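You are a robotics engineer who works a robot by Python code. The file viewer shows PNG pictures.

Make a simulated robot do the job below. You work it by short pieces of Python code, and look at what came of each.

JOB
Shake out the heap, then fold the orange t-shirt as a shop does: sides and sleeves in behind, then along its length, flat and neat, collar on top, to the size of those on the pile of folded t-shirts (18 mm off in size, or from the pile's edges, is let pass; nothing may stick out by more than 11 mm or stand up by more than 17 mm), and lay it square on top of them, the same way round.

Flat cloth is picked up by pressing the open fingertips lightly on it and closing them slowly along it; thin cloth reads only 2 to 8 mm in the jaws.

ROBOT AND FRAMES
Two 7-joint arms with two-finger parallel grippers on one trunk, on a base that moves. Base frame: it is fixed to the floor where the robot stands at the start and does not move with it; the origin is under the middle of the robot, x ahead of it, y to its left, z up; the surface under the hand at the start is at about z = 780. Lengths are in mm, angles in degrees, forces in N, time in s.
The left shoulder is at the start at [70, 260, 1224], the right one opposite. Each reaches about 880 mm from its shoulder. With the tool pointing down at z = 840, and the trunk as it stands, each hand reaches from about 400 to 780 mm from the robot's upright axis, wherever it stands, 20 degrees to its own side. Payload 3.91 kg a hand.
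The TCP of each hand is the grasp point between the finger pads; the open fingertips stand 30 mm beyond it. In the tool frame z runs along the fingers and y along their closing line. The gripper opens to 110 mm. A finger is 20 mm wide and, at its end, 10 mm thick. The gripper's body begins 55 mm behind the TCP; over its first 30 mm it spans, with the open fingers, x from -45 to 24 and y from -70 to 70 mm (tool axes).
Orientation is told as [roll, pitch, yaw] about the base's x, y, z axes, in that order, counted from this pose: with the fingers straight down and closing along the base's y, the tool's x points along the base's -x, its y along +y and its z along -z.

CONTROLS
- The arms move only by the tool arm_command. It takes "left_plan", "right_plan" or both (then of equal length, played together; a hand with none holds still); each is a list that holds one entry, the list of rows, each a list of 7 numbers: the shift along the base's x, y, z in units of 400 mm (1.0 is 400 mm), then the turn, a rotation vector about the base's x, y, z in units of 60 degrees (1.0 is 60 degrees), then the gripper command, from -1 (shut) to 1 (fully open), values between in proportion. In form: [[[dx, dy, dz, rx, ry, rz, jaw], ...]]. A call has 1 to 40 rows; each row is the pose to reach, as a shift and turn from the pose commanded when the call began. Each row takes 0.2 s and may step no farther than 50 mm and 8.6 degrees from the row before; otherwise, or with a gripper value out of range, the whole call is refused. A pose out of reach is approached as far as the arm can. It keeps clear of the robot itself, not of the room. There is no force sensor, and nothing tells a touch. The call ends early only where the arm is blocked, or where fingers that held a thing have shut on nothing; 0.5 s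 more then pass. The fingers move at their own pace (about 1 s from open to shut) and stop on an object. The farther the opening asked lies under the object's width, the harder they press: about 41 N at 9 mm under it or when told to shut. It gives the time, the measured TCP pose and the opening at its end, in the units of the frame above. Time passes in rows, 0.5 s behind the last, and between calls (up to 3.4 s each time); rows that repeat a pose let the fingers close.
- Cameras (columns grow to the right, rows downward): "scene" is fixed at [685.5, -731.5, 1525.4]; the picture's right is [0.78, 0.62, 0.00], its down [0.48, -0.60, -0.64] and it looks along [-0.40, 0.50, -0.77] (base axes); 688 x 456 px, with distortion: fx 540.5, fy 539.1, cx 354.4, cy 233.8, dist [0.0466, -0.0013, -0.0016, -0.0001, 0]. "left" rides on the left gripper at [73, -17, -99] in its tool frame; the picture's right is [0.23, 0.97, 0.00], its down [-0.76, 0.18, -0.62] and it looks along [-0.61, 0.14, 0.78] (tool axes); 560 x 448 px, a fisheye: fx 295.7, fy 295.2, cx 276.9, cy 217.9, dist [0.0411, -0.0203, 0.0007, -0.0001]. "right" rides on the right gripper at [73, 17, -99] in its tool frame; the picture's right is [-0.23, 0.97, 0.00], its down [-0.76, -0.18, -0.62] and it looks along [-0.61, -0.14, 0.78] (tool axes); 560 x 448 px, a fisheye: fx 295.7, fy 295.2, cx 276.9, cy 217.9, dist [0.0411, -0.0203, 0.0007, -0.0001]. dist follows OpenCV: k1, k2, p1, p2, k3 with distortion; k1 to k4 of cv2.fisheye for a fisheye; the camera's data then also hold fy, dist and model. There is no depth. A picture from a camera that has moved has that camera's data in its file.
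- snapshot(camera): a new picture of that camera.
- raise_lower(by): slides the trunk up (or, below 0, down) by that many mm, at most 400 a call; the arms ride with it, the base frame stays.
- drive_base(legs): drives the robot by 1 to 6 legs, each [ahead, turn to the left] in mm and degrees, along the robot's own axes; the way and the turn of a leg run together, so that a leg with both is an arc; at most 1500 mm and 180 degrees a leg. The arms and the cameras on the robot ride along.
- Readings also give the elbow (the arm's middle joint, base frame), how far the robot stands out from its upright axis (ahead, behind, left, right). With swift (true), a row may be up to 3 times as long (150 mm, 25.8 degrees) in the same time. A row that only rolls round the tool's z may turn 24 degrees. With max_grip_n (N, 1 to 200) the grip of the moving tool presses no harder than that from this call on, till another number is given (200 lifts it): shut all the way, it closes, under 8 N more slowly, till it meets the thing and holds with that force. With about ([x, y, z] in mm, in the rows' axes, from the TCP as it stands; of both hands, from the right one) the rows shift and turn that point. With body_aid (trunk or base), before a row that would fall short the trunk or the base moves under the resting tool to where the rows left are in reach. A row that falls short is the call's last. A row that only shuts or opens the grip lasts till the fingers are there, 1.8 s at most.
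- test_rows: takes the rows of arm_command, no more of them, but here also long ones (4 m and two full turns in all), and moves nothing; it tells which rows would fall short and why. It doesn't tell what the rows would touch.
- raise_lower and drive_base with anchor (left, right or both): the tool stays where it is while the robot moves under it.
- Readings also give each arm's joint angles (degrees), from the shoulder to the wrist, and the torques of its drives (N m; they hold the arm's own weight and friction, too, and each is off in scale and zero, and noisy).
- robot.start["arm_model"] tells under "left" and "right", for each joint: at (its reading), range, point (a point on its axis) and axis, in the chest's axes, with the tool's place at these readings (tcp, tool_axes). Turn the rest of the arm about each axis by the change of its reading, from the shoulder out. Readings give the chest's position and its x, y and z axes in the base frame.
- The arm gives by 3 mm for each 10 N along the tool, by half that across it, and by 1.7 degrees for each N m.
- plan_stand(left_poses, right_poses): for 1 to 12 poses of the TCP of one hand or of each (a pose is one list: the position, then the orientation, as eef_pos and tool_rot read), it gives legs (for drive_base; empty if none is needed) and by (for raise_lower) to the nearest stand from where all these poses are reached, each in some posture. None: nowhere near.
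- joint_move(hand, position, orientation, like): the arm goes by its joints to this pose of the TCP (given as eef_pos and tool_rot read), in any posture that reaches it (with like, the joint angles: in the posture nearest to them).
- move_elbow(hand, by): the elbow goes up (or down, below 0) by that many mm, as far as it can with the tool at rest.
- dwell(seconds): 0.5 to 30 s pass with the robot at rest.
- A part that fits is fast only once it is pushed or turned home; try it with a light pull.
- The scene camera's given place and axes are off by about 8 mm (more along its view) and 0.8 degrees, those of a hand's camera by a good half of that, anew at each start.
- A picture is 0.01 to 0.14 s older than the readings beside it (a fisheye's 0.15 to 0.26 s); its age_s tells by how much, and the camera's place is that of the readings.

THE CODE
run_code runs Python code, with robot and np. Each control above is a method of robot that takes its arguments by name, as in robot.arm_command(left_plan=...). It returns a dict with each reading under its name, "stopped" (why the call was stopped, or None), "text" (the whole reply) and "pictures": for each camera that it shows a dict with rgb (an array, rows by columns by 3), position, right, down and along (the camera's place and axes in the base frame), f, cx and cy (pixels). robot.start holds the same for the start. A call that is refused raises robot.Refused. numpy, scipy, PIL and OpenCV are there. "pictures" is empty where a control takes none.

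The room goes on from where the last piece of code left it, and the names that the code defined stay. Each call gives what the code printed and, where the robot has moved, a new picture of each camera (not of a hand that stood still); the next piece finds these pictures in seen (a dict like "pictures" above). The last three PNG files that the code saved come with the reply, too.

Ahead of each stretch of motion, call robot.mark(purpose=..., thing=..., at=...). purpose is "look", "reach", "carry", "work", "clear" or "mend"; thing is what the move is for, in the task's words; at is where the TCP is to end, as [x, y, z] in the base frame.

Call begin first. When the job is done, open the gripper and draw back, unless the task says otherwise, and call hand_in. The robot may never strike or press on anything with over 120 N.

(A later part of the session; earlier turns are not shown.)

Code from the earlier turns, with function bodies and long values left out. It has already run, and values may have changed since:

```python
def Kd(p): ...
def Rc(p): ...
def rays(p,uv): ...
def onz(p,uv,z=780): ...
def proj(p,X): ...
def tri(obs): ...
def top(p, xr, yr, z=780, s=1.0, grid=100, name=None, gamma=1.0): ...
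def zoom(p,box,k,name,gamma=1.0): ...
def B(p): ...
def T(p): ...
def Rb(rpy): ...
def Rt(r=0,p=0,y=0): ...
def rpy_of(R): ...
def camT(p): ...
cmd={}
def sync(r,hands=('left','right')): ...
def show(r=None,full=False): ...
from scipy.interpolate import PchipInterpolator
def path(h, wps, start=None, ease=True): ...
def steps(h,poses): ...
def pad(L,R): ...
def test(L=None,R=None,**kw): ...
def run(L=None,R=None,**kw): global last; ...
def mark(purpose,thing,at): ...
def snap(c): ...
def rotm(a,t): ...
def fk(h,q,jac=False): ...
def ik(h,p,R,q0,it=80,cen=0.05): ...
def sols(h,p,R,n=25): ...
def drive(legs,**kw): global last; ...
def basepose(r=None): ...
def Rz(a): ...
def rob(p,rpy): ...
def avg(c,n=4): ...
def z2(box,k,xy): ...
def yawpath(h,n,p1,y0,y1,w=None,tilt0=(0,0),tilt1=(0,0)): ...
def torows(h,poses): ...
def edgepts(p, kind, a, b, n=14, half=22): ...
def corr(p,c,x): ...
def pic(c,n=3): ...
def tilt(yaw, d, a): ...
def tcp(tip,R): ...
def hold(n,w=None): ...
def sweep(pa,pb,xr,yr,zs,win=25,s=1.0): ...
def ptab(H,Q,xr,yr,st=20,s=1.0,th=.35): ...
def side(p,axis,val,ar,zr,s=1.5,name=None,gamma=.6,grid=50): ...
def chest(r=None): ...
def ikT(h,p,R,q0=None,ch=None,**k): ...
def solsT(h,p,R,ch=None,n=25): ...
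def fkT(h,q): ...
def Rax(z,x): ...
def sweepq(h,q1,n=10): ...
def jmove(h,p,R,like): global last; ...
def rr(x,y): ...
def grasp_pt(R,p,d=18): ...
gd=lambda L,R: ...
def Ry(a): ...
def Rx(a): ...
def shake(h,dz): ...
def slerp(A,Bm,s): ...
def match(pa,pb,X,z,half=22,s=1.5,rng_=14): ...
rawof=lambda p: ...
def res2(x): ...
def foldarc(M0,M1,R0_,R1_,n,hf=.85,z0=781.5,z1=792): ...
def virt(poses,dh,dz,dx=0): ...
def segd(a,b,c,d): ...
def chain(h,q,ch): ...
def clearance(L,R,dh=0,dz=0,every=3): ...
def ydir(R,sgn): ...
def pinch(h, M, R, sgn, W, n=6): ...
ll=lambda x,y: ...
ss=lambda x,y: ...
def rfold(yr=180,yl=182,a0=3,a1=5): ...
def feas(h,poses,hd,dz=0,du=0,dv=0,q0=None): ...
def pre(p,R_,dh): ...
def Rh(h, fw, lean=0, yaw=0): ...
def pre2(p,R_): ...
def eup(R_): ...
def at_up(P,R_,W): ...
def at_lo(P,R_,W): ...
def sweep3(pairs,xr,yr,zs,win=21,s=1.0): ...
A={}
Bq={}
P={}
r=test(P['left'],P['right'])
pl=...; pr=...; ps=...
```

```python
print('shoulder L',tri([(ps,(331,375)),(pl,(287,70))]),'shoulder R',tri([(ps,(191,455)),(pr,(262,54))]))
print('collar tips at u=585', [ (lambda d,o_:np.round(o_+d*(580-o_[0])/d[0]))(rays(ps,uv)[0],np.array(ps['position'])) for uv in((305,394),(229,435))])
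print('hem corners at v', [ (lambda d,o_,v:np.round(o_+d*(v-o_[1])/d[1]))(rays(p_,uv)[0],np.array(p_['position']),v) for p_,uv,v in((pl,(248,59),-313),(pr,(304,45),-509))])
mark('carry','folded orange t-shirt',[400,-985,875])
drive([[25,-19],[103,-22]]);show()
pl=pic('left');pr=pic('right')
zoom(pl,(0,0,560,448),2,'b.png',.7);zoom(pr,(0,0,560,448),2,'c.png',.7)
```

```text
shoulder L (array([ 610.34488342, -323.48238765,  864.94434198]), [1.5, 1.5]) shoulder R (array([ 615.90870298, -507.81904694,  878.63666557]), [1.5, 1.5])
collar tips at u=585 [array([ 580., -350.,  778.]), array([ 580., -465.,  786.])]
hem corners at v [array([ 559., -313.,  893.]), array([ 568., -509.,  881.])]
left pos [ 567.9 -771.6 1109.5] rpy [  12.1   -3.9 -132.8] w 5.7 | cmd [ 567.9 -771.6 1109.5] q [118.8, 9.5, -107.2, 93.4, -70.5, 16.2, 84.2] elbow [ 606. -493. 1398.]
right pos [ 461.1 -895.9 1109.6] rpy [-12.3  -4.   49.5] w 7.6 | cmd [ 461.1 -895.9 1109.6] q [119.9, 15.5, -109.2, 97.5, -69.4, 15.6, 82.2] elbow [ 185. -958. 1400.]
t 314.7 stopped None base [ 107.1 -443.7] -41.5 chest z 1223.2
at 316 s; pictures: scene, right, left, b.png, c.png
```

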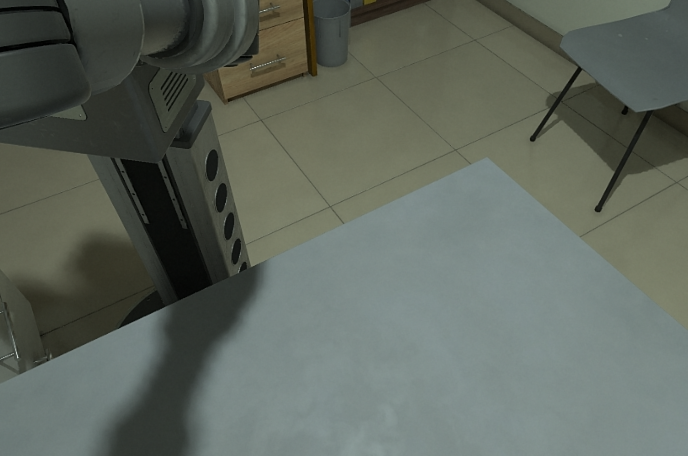

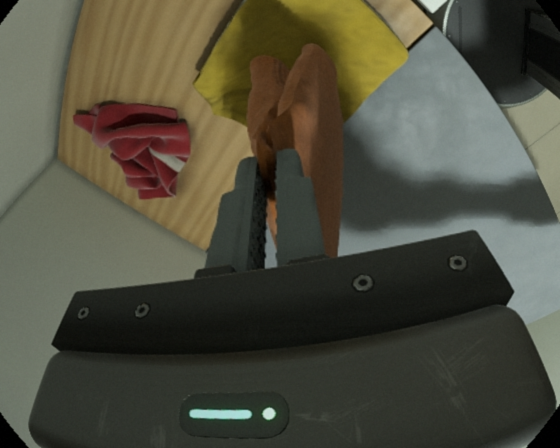

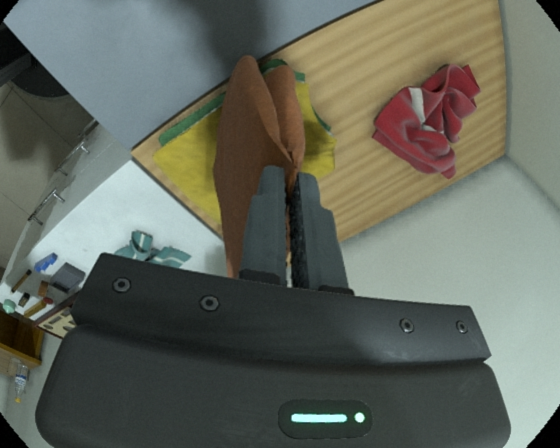

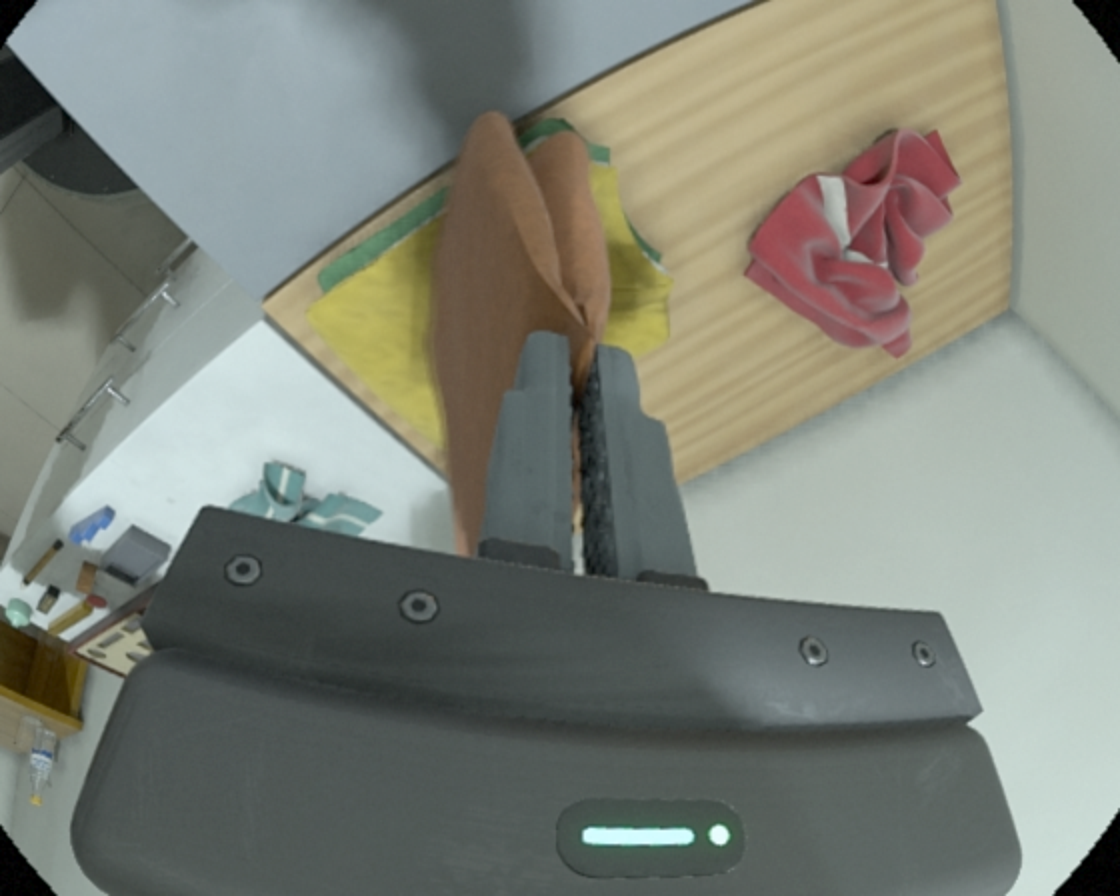

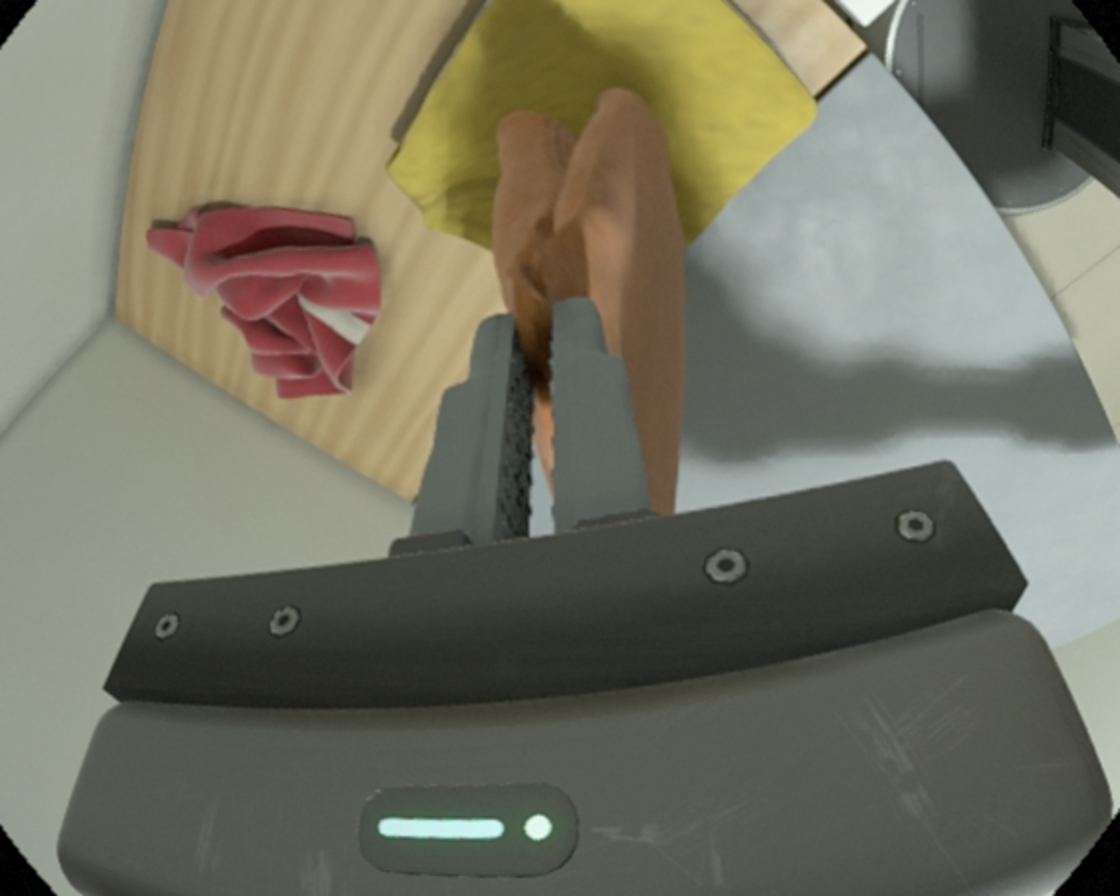

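```python
top(pl,(330,760),(-1080,-760),833,2.5,50,'b.png',.7)
top(pr,(330,760),(-1080,-760),833,2.5,50,'c.png',.7)
print('near left',tri([(pl,(153.5,158)),(pr,(408,55))]),'far right',tri([(pl,(334,168)),(pr,(194,84))]))
plP,prP=pl,pr
```

```text
near left (array([ 392.03119416, -815.20570848,  839.19770104]), [1.1, 1.1]) far right (array([  602.39969392, -1000.58193993,   829.63696904]), [0.3, 0.3])
at 316 s; pictures: b.png, c.png
```

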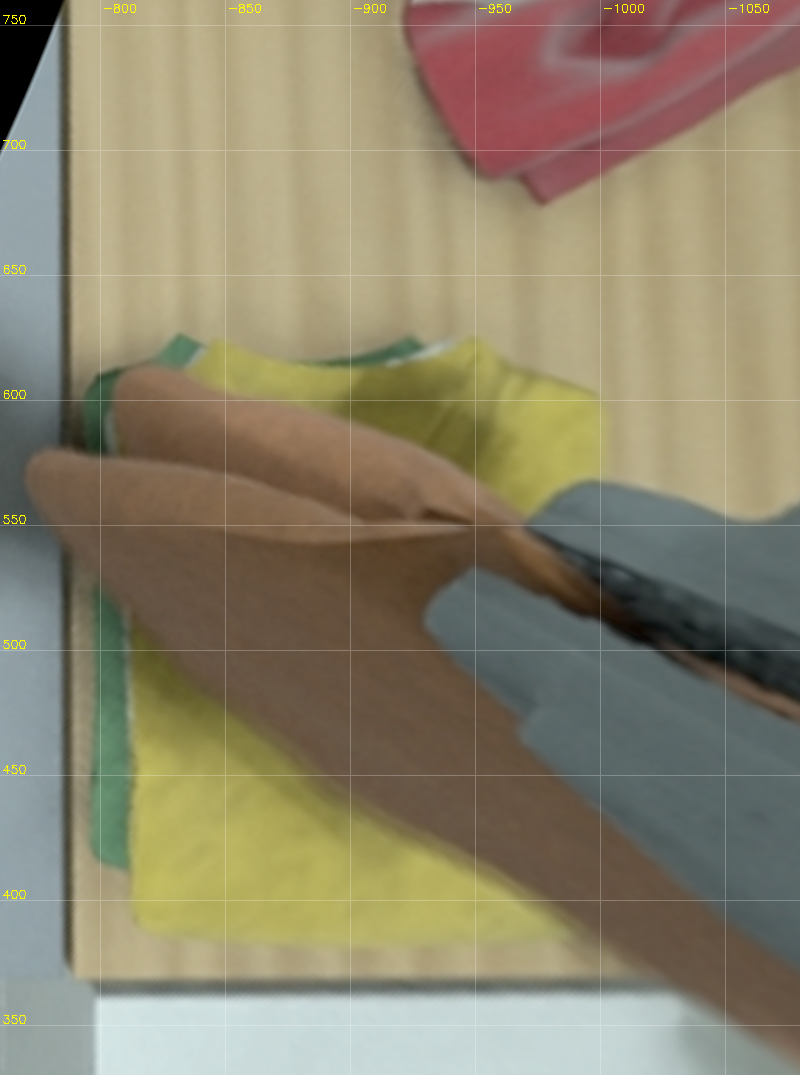

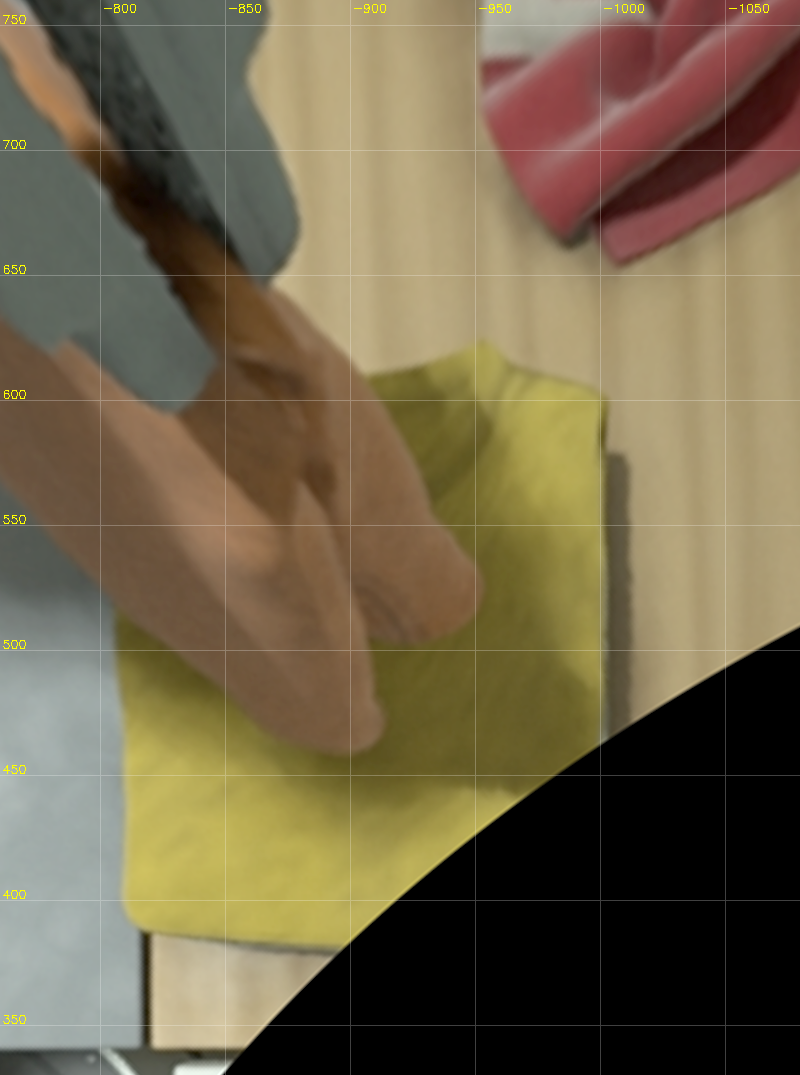

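```python
def pair(c,yaw,fw,ll=4,lr=4,half=80,sk=1.5):
    out={}
    for h,s,l in(('left',1,ll),('right',-1,lr)):
        R_=Rh(h,fw,l,yaw);out[h]=(tcp(np.array(c,float)+Rz(yaw)@np.array([-s*sk,s*half,0]),R_),R_,0)
    return out
tl=cmd['left'][0]+30*cmd['left'][1][:,2];tr=cmd['right'][0]+30*cmd['right'][1][:,2]
c0=(tl+tr)/2;y0=basepose()[1]-.1;print(c0,np.linalg.norm(tl-tr),y0)
def pairpath(keys):
    ts=np.cumsum([0]+[k[0] for k in keys[1:]]);V=np.array([k[1:] for k in keys],float)
    f=PchipInterpolator(np.r_[-1,ts,ts[-1]+1],np.vstack([V[:1],V,V[-1:]]));Z=[pair(v[:3],*v[3:]) for v in f(np.arange(1,ts[-1]+1))]
    return [z['left'] for z in Z],[z['right'] for z in Z]
K=[(0,*c0,y0,12,4,4),(7,585,-880,1078,-17,14,6,2),(7,620,-905,1055,0,16,7,0),(3,582,-905,1004,0,20,7,1),(3,525,-905,965,0,22,8,2),(3,470,-905,915,0,22,8,3),(3,430,-905,872,0,20,8,3),(3,413,-905,850,0,18,8,3)]
L,R=pairpath(K)
r=test(L,R);clearance(L,R,every=3)
```

```text
[ 519.24318944 -837.92324148 1080.29723244] 159.62133665899574 -41.6
left 29 max step (np.float64(25.7), np.float64(4.6))
right 29 max step (np.float64(25.7), np.float64(4.6))
every row is in reach
0 min axis gap 164 [3, 3] [([120, 9, -110, 93, -68, 17, 86], np.float64(0.0)), ([121, 15, -111, 96, -68, 17, 81], np.float64(0.0))]
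3 min axis gap 164 [3, 3] [([120, 7, -112, 89, -69, 17, 94], np.float64(0.0)), ([118, 11, -114, 82, -66, 21, 61], np.float64(0.0))]
6 min axis gap 164 [3, 3] [([119, 4, -113, 83, -70, 17, 103], np.float64(0.0)), ([115, 5, -118, 63, -64, 28, 38], np.float64(0.0))]
9 min axis gap 157 [2, 1] [([118, 1, -115, 78, -71, 17, 110], np.float64(0.0)), ([112, -3, -124, 45, -63, 37, 21], np.float64(0.0))]
12 min axis gap 138 [2, 1] [([117, -2, -116, 74, -72, 16, 115], np.float64(0.0)), ([108, -9, -135, 32, -57, 48, 14], np.float64(0.0))]
15 min axis gap 164 [3, 3] [([114, -4, -116, 79, -72, 9, 122], np.float64(0.0)), ([104, 3, -111, 47, -65, 23, 9], np.float64(0.0))]
18 min axis gap 165 [3, 3] [([110, -9, -115, 86, -73, 1, 133], np.float64(0.0)), ([98, 18, -102, 71, -62, 7, 14], np.float64(0.0))]
21 min axis gap 166 [3, 3] [([105, -15, -115, 87, -75, -4, 142], np.float64(0.0)), ([94, 28, -100, 85, -59, 0, 16], np.float64(0.0))]
24 min axis gap 166 [3, 3] [([98, -20, -115, 85, -76, -8, 145], np.float64(0.0)), ([88, 34, -100, 92, -58, -5, 15], np.float64(0.0))]
27 min axis gap 166 [3, 3] [([93, -21, -114, 83, -76, -11, 145], np.float64(0.0)), ([85, 36, -101, 93, -58, -6, 14], np.float64(0.0))]
28 min axis gap 166 [3, 3] [([92, -21, -113, 82, -77, -12, 144], np.float64(0.0)), ([84, 36, -100, 93, -59, -7, 13], np.float64(0.0))]
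at 316 s; pictures: scene
```

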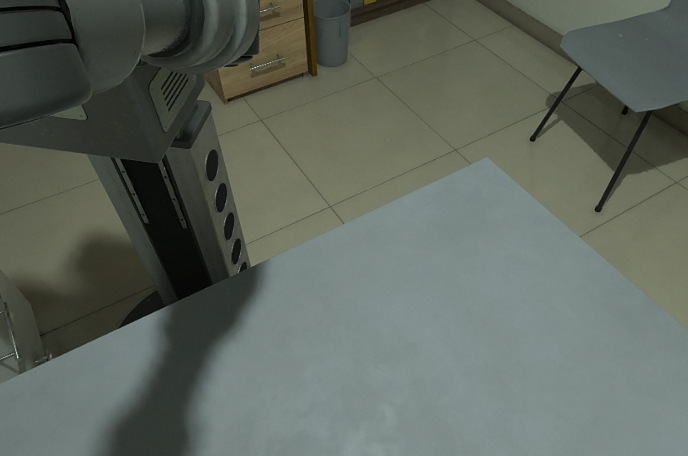

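```python
K=[(0,*c0,y0,12,4,4),(7,580,-880,1078,-17,16,6,2),(7,615,-905,1052,0,20,8,1)]
L,R=pairpath(K)
r=test(L,R)
if 'short' not in r['text']:
    mark('carry','folded orange t-shirt',[400,-985,875]);run(L,R);show()
    pl=pic('left');pr=pic('right')
    zoom(pl,(100,0,450,250),3,'b.png',.7);zoom(pr,(120,0,470,250),3,'c.png',.7)
```

```text
left 14 max step (np.float64(7.3), np.float64(4.7))
right 14 max step (np.float64(20.4), np.float64(4.7))
every row is in reach
left pos [ 603.  -822.  1079.7] rpy [ 20.1  -7.4 -92.9] w 5.7 | cmd [ 603.3 -820.8 1079.9] q [116.9, -3.0, -116.8, 78.4, -71.5, 10.8, 119.9] elbow [ 557. -558. 1381.]
right pos [ 606.1 -986.5 1079.8] rpy [-20.1  -0.9  90.5] w 7.6 | cmd [ 606.2 -985.5 1080.2] q [110.2, -0.1, -127.2, 47.7, -50.7, 36.2, 19.9] elbow [ 276. -906. 1337.]
t 319.4 stopped None base [ 107.1 -443.6] -41.5 chest z 1223.7
at 320 s; pictures: scene, right, left, b.png, c.png
```

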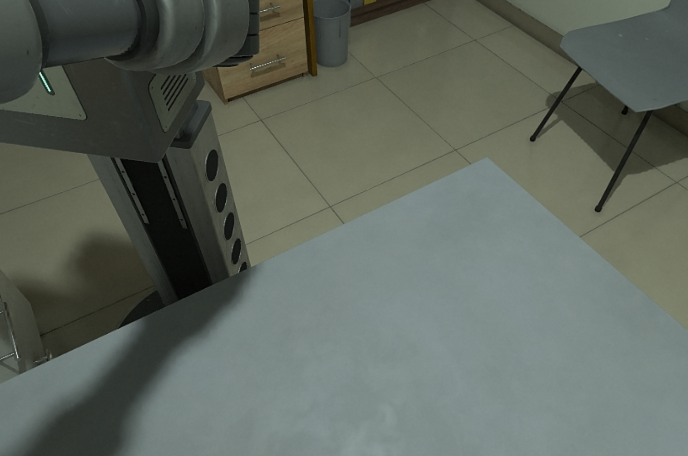

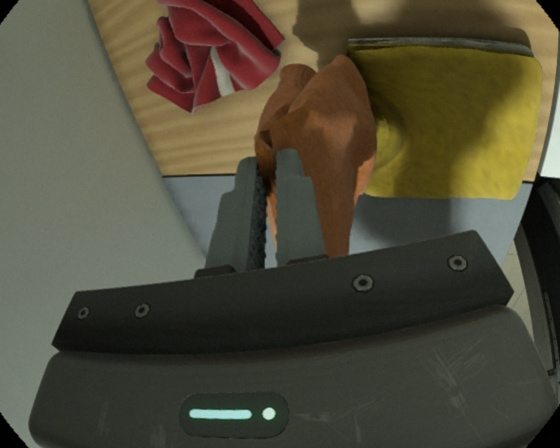

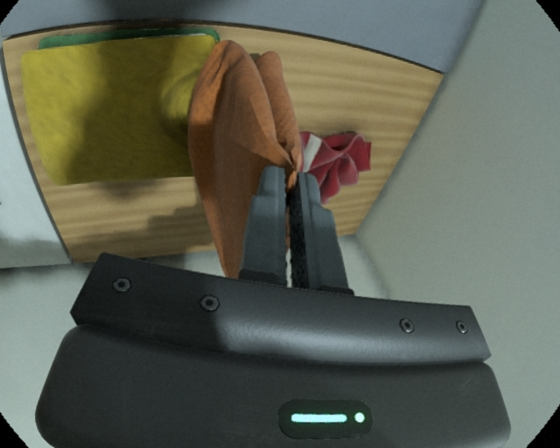

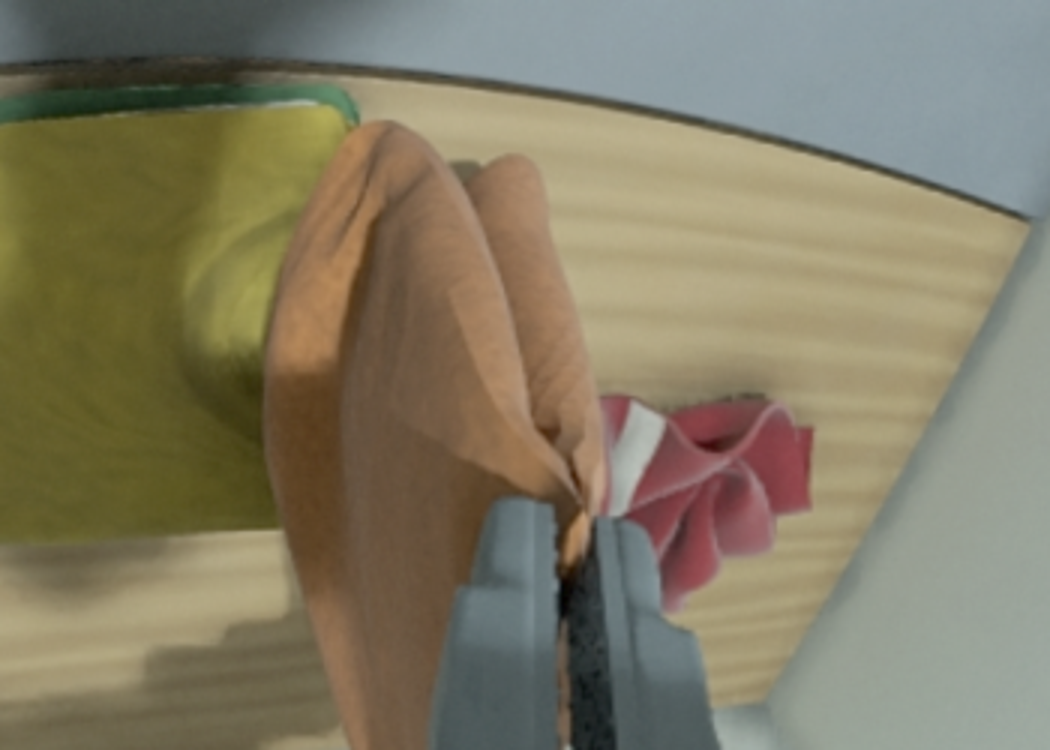

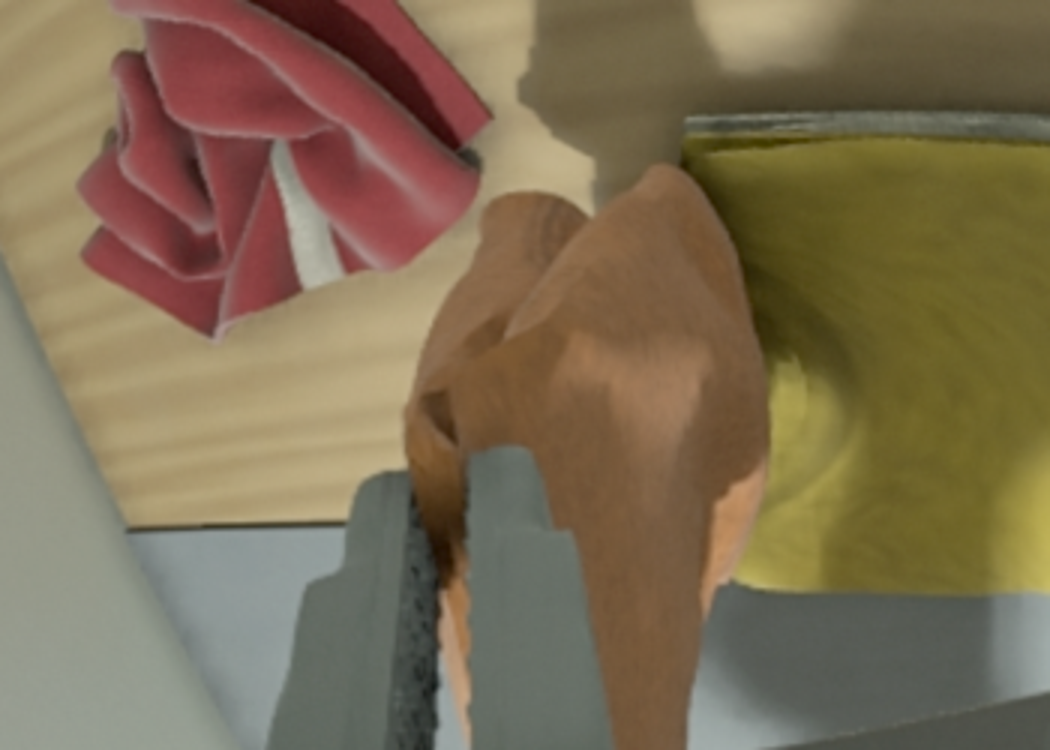

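```python
K=[(0,615,-905,1052,0,20,8,1),(2,611,-905,1027,0,21,8,1),(3,580,-905,1000,0,22,8,1),(4,525,-905,963,0,22,8,2),(4,470,-905,914,0,22,8,3),(3,434,-905,874,0,20,8,3),(3,418,-905,856,0,18,8,3)]
L,R=pairpath(K)
r=test(L,R)
if 'short' not in r['text']:
    mark('carry','folded orange t-shirt',R[-1][0]);run(L,R);show()
    pl=pic('left');pr=pic('right')
    zoom(pl,(230,80,560,330),3,'b.png',.7);zoom(pr,(0,70,330,320),3,'c.png',.7)
```

```text
left 19 max step (np.float64(19.3), np.float64(0.8))
right 19 max step (np.float64(19.3), np.float64(0.8))
every row is in reach
left pos [ 407.1 -821.3  884.4] rpy [ 18.5  -7.6 -92.8] w 5.9 | cmd [ 407.3 -820.8  884.3] q [97.4, -22.5, -119.4, 84.6, -69.8, -6.7, 147.7] elbow [ 473. -647. 1253.]
right pos [ 410.3 -987.1  885. ] rpy [-18.1  -2.9  91. ] w 7.8 | cmd [ 410.2 -986.6  884.5] q [97.7, 30.9, -123.5, 94.7, -42.1, 0.4, 21.7] elbow [  125. -1038.  1252.]
t 324.0 stopped None base [ 107.  -443.5] -41.5 chest z 1224.0
at 325 s; pictures: scene, right, left, b.png, c.png
```

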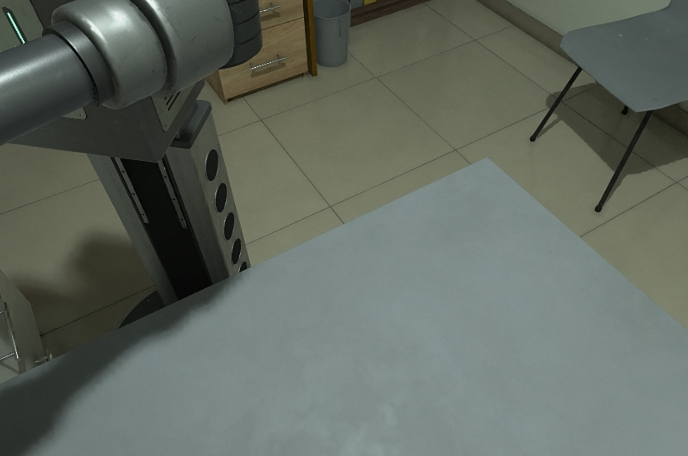

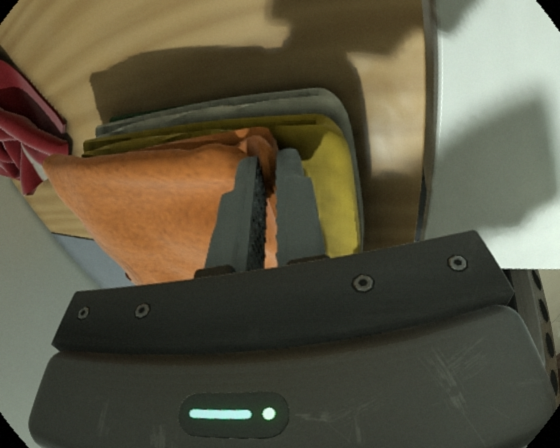

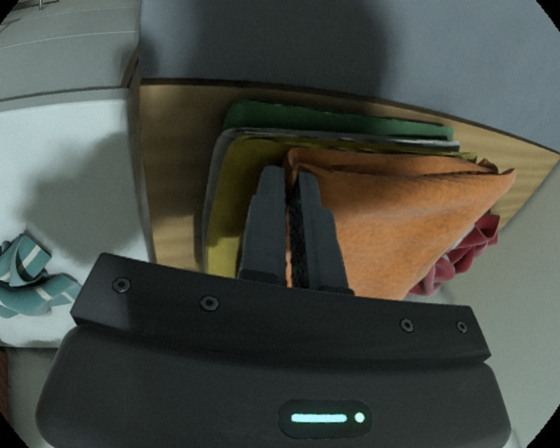

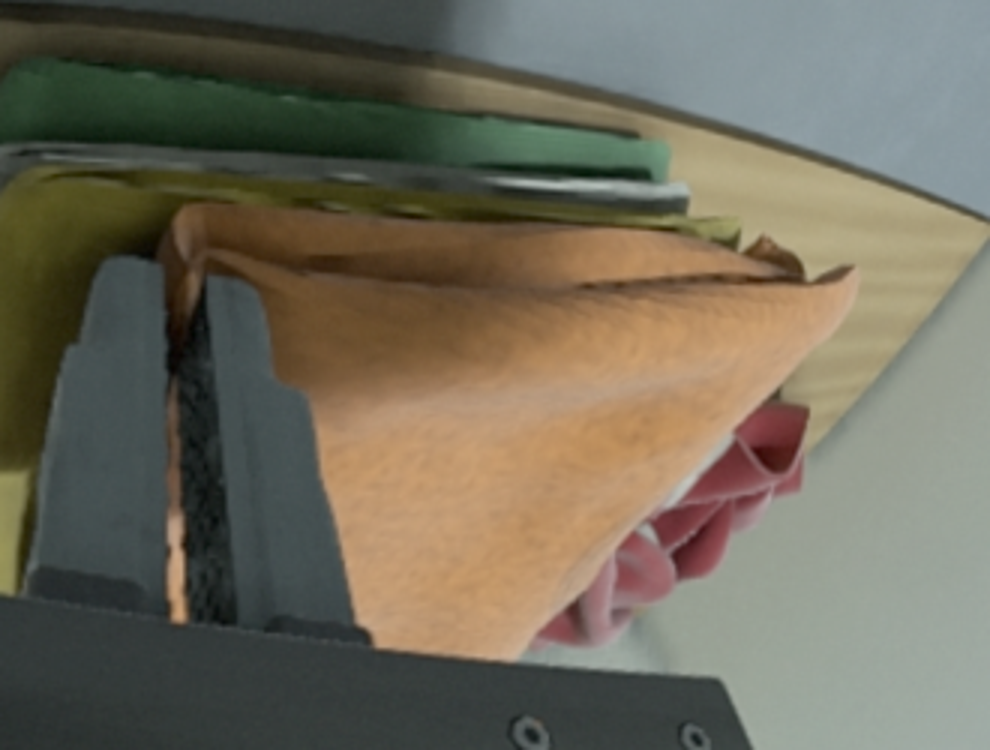

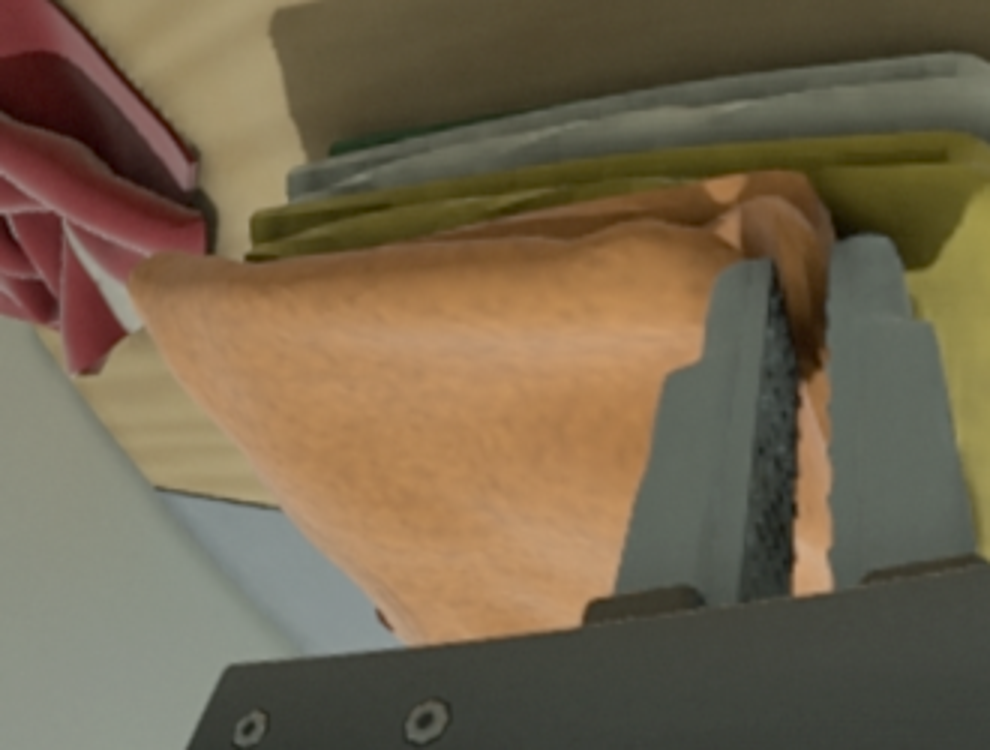

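```python
for nm,p_,uv in(('L shoulder',pl,(515,170)),('L hem',pl,(485,159)),('L yellow corner',pl,(476,153)),('R shoulder',pr,(46,158)),('R yellow corner',pr,(84,142))):
    print(nm,[np.round(onz(p_,[uv],z)[0]).tolist() for z in(820,830,840,850,860)])
top(pl,(340,680),(-1040,-770),845,3,50,'b.png',.7)
top(pr,(340,680),(-1040,-770),845,3,50,'c.png',.7)
```

```text
L shoulder [[738.0, -830.0, 820.0], [711.0, -822.0, 830.0], [685.0, -815.0, 840.0], [658.0, -808.0, 850.0], [631.0, -801.0, 860.0]]
L hem [[647.0, -821.0, 820.0], [627.0, -815.0, 830.0], [607.0, -808.0, 840.0], [586.0, -802.0, 850.0], [566.0, -795.0, 860.0]]
L yellow corner [[623.0, -816.0, 820.0], [604.0, -810.0, 830.0], [586.0, -804.0, 840.0], [567.0, -798.0, 850.0], [549.0, -792.0, 860.0]]
R shoulder [[707.0, -997.0, 820.0], [684.0, -1001.0, 830.0], [662.0, -1006.0, 840.0], [639.0, -1010.0, 850.0], [616.0, -1014.0, 860.0]]
R yellow corner [[613.0, -1003.0, 820.0], [597.0, -1007.0, 830.0], [580.0, -1011.0, 840.0], [564.0, -1015.0, 850.0], [547.0, -1019.0, 860.0]]
at 325 s; pictures: b.png, c.png
```

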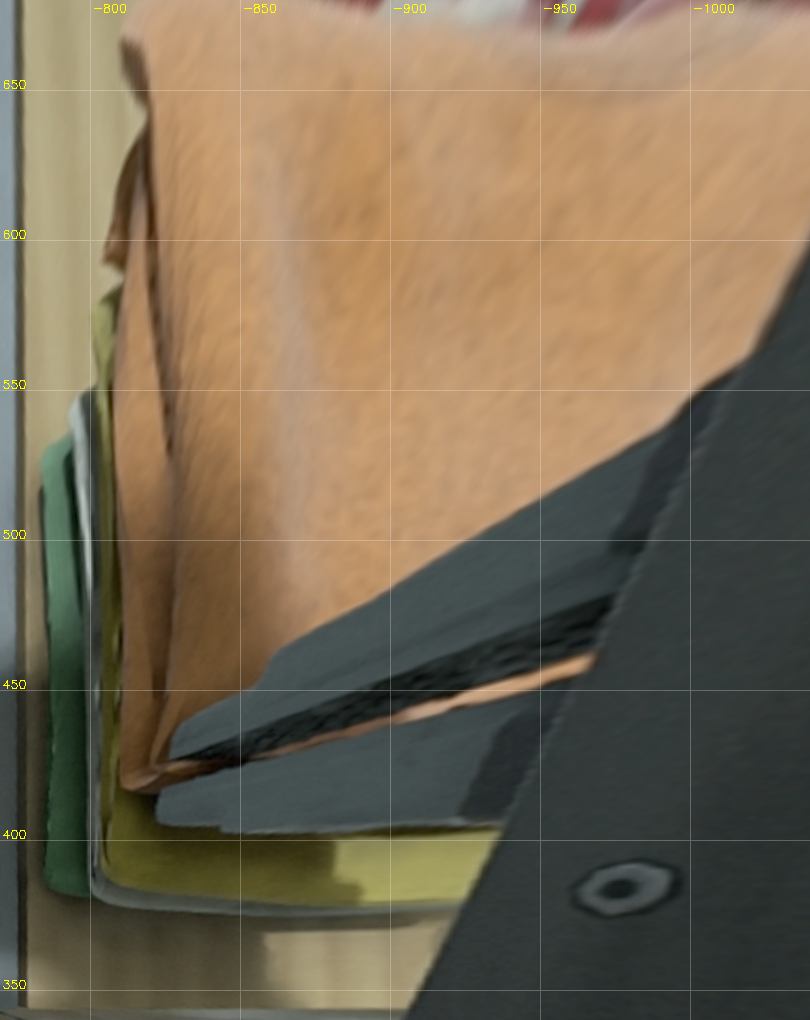

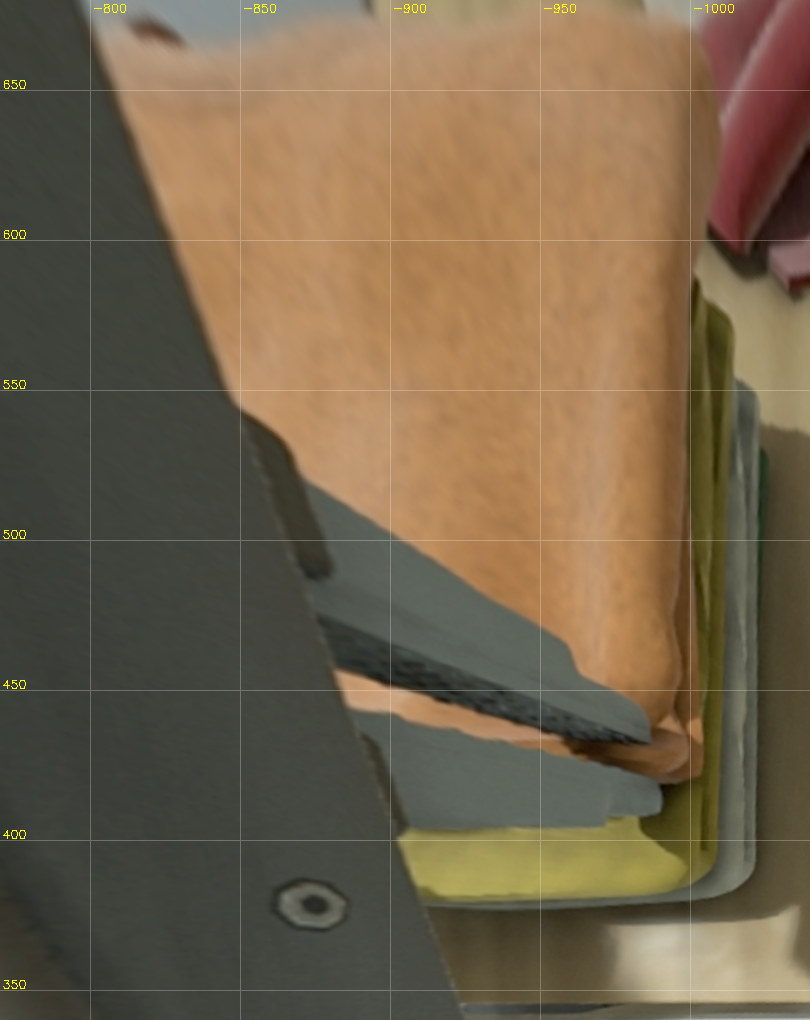

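```python
L,R=pairpath([(0,418,-905,856,0,18,8,3),(4,405,-905,849,0,12,9,3)])
P={'left':L,'right':R}
for h,l,s in(('left',9,1),('right',3,-1)):
    p,R_,_=P[h][-1];t=p+30*R_[:,2];U=t+eup(R_)*3.5
    w=[(3,)+at_up(U+[0,0,1],Rh(h,6,l),34),(1,)+at_up(U+[-2,0,3],Rh(h,4,l),36),(4,)+at_up(U+[-30,0,22],Rh(h,-4,l),36),(6,np.array([430,t[1]+s*30,1000]),Rh(h,0,l+2),36)]
    P[h]=P[h]+path(h,w,start=P[h][-1])
r=test(P['left'],P['right'])
if 'short' not in r['text']:
    mark('carry','folded orange t-shirt',P['right'][3][0]);run(P['left'][:4],P['right'][:4])
    mark('clear','folded orange t-shirt',P['right'][-1][0]);run(P['left'][4:],P['right'][4:]);show()
    pl=pic('left');pr=pic('right')
    top(pl,(340,680),(-1040,-770),855,3,50,'b.png',.7)
    top(pr,(340,680),(-1040,-770),855,3,50,'c.png',.7)
```

```text
left 18 max step (np.float64(28.5), np.float64(2.4))
right 18 max step (np.float64(28.2), np.float64(2.4))
every row is in reach
left pos [ 429.9 -795.8  999.5] rpy [ -0.1 -10.7 -89.9] w 37.2 | cmd [ 430. -795. 1000.] q [103.8, -1.7, -100.9, 98.8, -70.0, 3.4, 143.0] elbow [ 580. -571. 1308.]
right pos [  429.7 -1015.4   999.6] rpy [ 0.1 -4.9 90.2] w 36.3 | cmd [  430. -1015.  1000.] q [108.6, 17.0, -124.1, 72.3, -66.7, 30.2, 13.8] elbow [ 197. -985. 1325.]
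t 333.6 stopped None base [ 106.9 -443.4] -41.5 chest z 1223.3
at 334 s; pictures: scene, right, left, b.png, c.png
```

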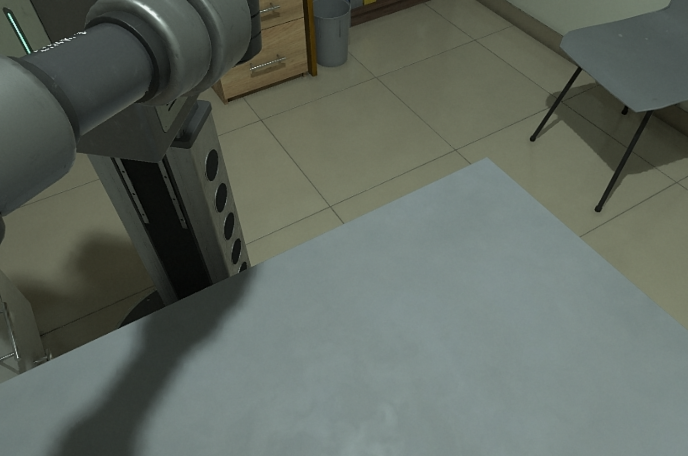

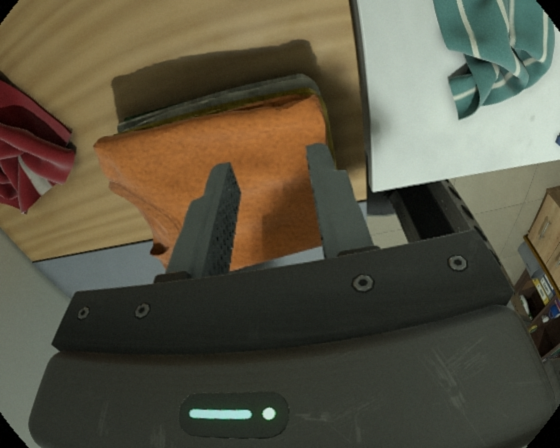

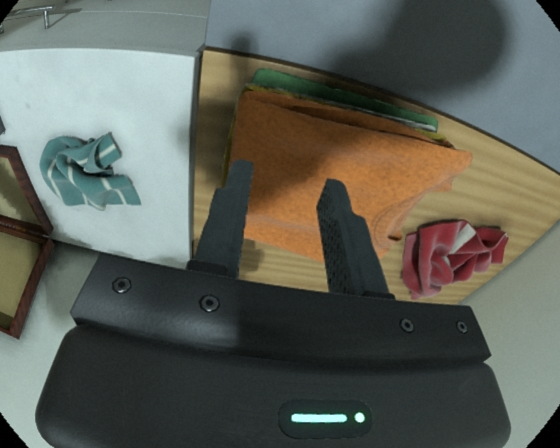

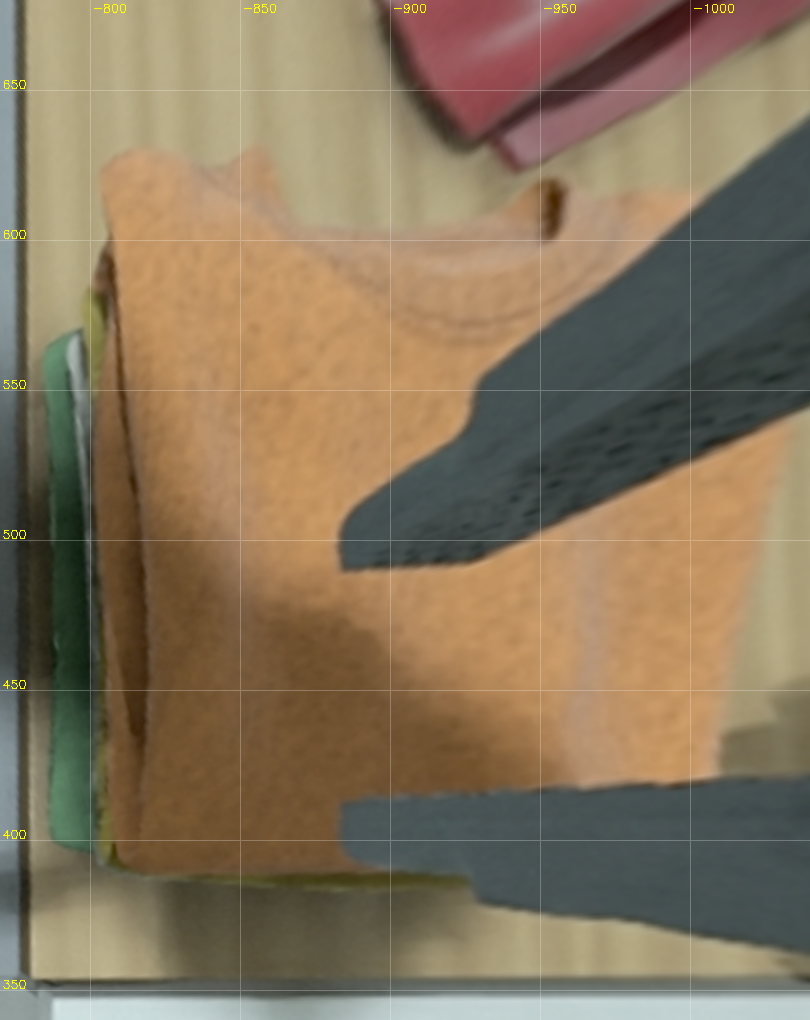

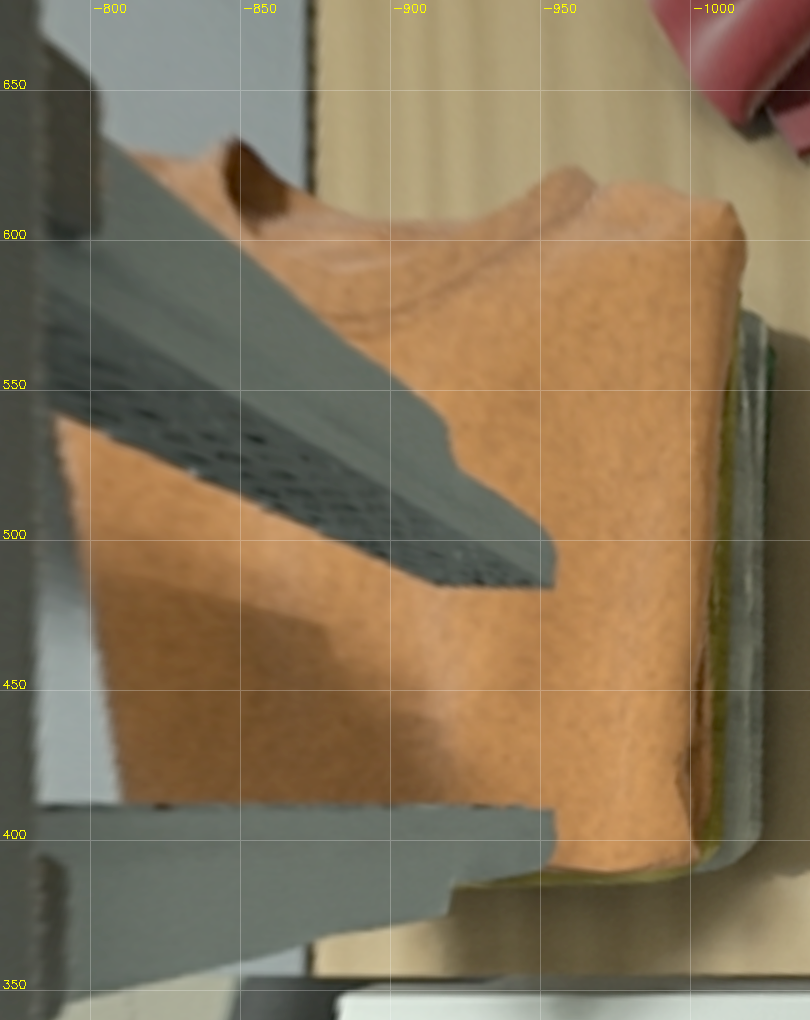

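```python
XR,YR=(375,640),(-1030,-790)
H,Q=sweep3([(pl,pr)],XR,YR,np.arange(830,900,1.),win=24)
ptab(H,Q,XR,YR,st=12,th=.25)
zoom(pl,(210,50,500,280),4,'b.png',.7);zoom(pr,(70,60,360,290),4,'c.png',.7)
pl1,pr1=pl,pr
```

```text
-796  -808  -820  -832  -844  -856  -868  -880  -892  -904  -916  -928  -940  -952  -964  -976  -988 -1000 -1012 -1024
  634     .   846   848   846   845   830   846   846   865   849   840   840   844   836   836   897   850   897   888   836
  622     .     .     .     .     .   859   857   864   864   850   850   868   858     .   867   868   864   878   861     .
  610     .     .     .     .   856   859   875   864   873   862   851   868   846   869   879   891   864   844     .     .
  598     .     .     .     .     .   873   875   872   873   875   864   876   888   890   891   891   852     .     .     .
  586     .     .     .     .     .     .   885   896     .   861   898   896   896   889   868     .     .     .     .     .
  574     .     .     .     .     .     .     .   871   872   872   876   854   897   843     .     .     .     .     .     .
  562     .     .     .     .     .     .     .     .   872   872   899   853   847   830     .     .     .     .     .     .
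  550     .     .     .     .     .     .     .     .     .     .   857   851   833     .     .     .     .     .     .     .
  538     .     .     .     .     .     .     .     .     .     .     .   831     .     .     .     .     .     .     .   885
  526   861   868   868   878     .     .     .     .     .     .     .     .     .     .     .     .     .   899   886   885
  514   860   868   868   841   855   855     .     .     .     .     .     .     .     .   880   835   835   858   869   886
  502   859   867   867   879   857   850   839     .     .     .     .     .     .   835   879   835   834   899   869   886
  490     .   866   875   880   863   862   862   851   847     .     .     .     .   852   852   862   831   871   869   887
  478   830   860   868   868   862   862   862   863   863   863   898   850     .     .   845   838   831   871   870   887
  466   830   858   869   870   862   862   862   863   864   863   863   858   870     .   846   861   830   872   871   887
  454     .   857   857   858   885   861   861   862   865   866   862   860   870     .   878   830   866   874   899   851
  442     .   857   830   868   867   861   861   861   861   861   862   871   871   896   862   843   866   863   872   833
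  430     .   855   831   841     .   862   861   862   861   862   867   876   875   895   848   846   865   862   862   891
  418     .     .   841   865   865   888   862   862   862   869   868   879   870     .     .   848   863   862     .     .
  406     .     .     .     .     .     .     .     .     .     .     .     .     .     .     .     .     .     .     .     .
  394     .     .     .     .     .     .     .     .     .     .     .     .     .     .     .     .     .     .     .     .
  382     .     .     .     .     .     .     .     .     .     .     .     .     .     .     .     .     .     .     .     .
at 334 s; pictures: b.png, c.png
```

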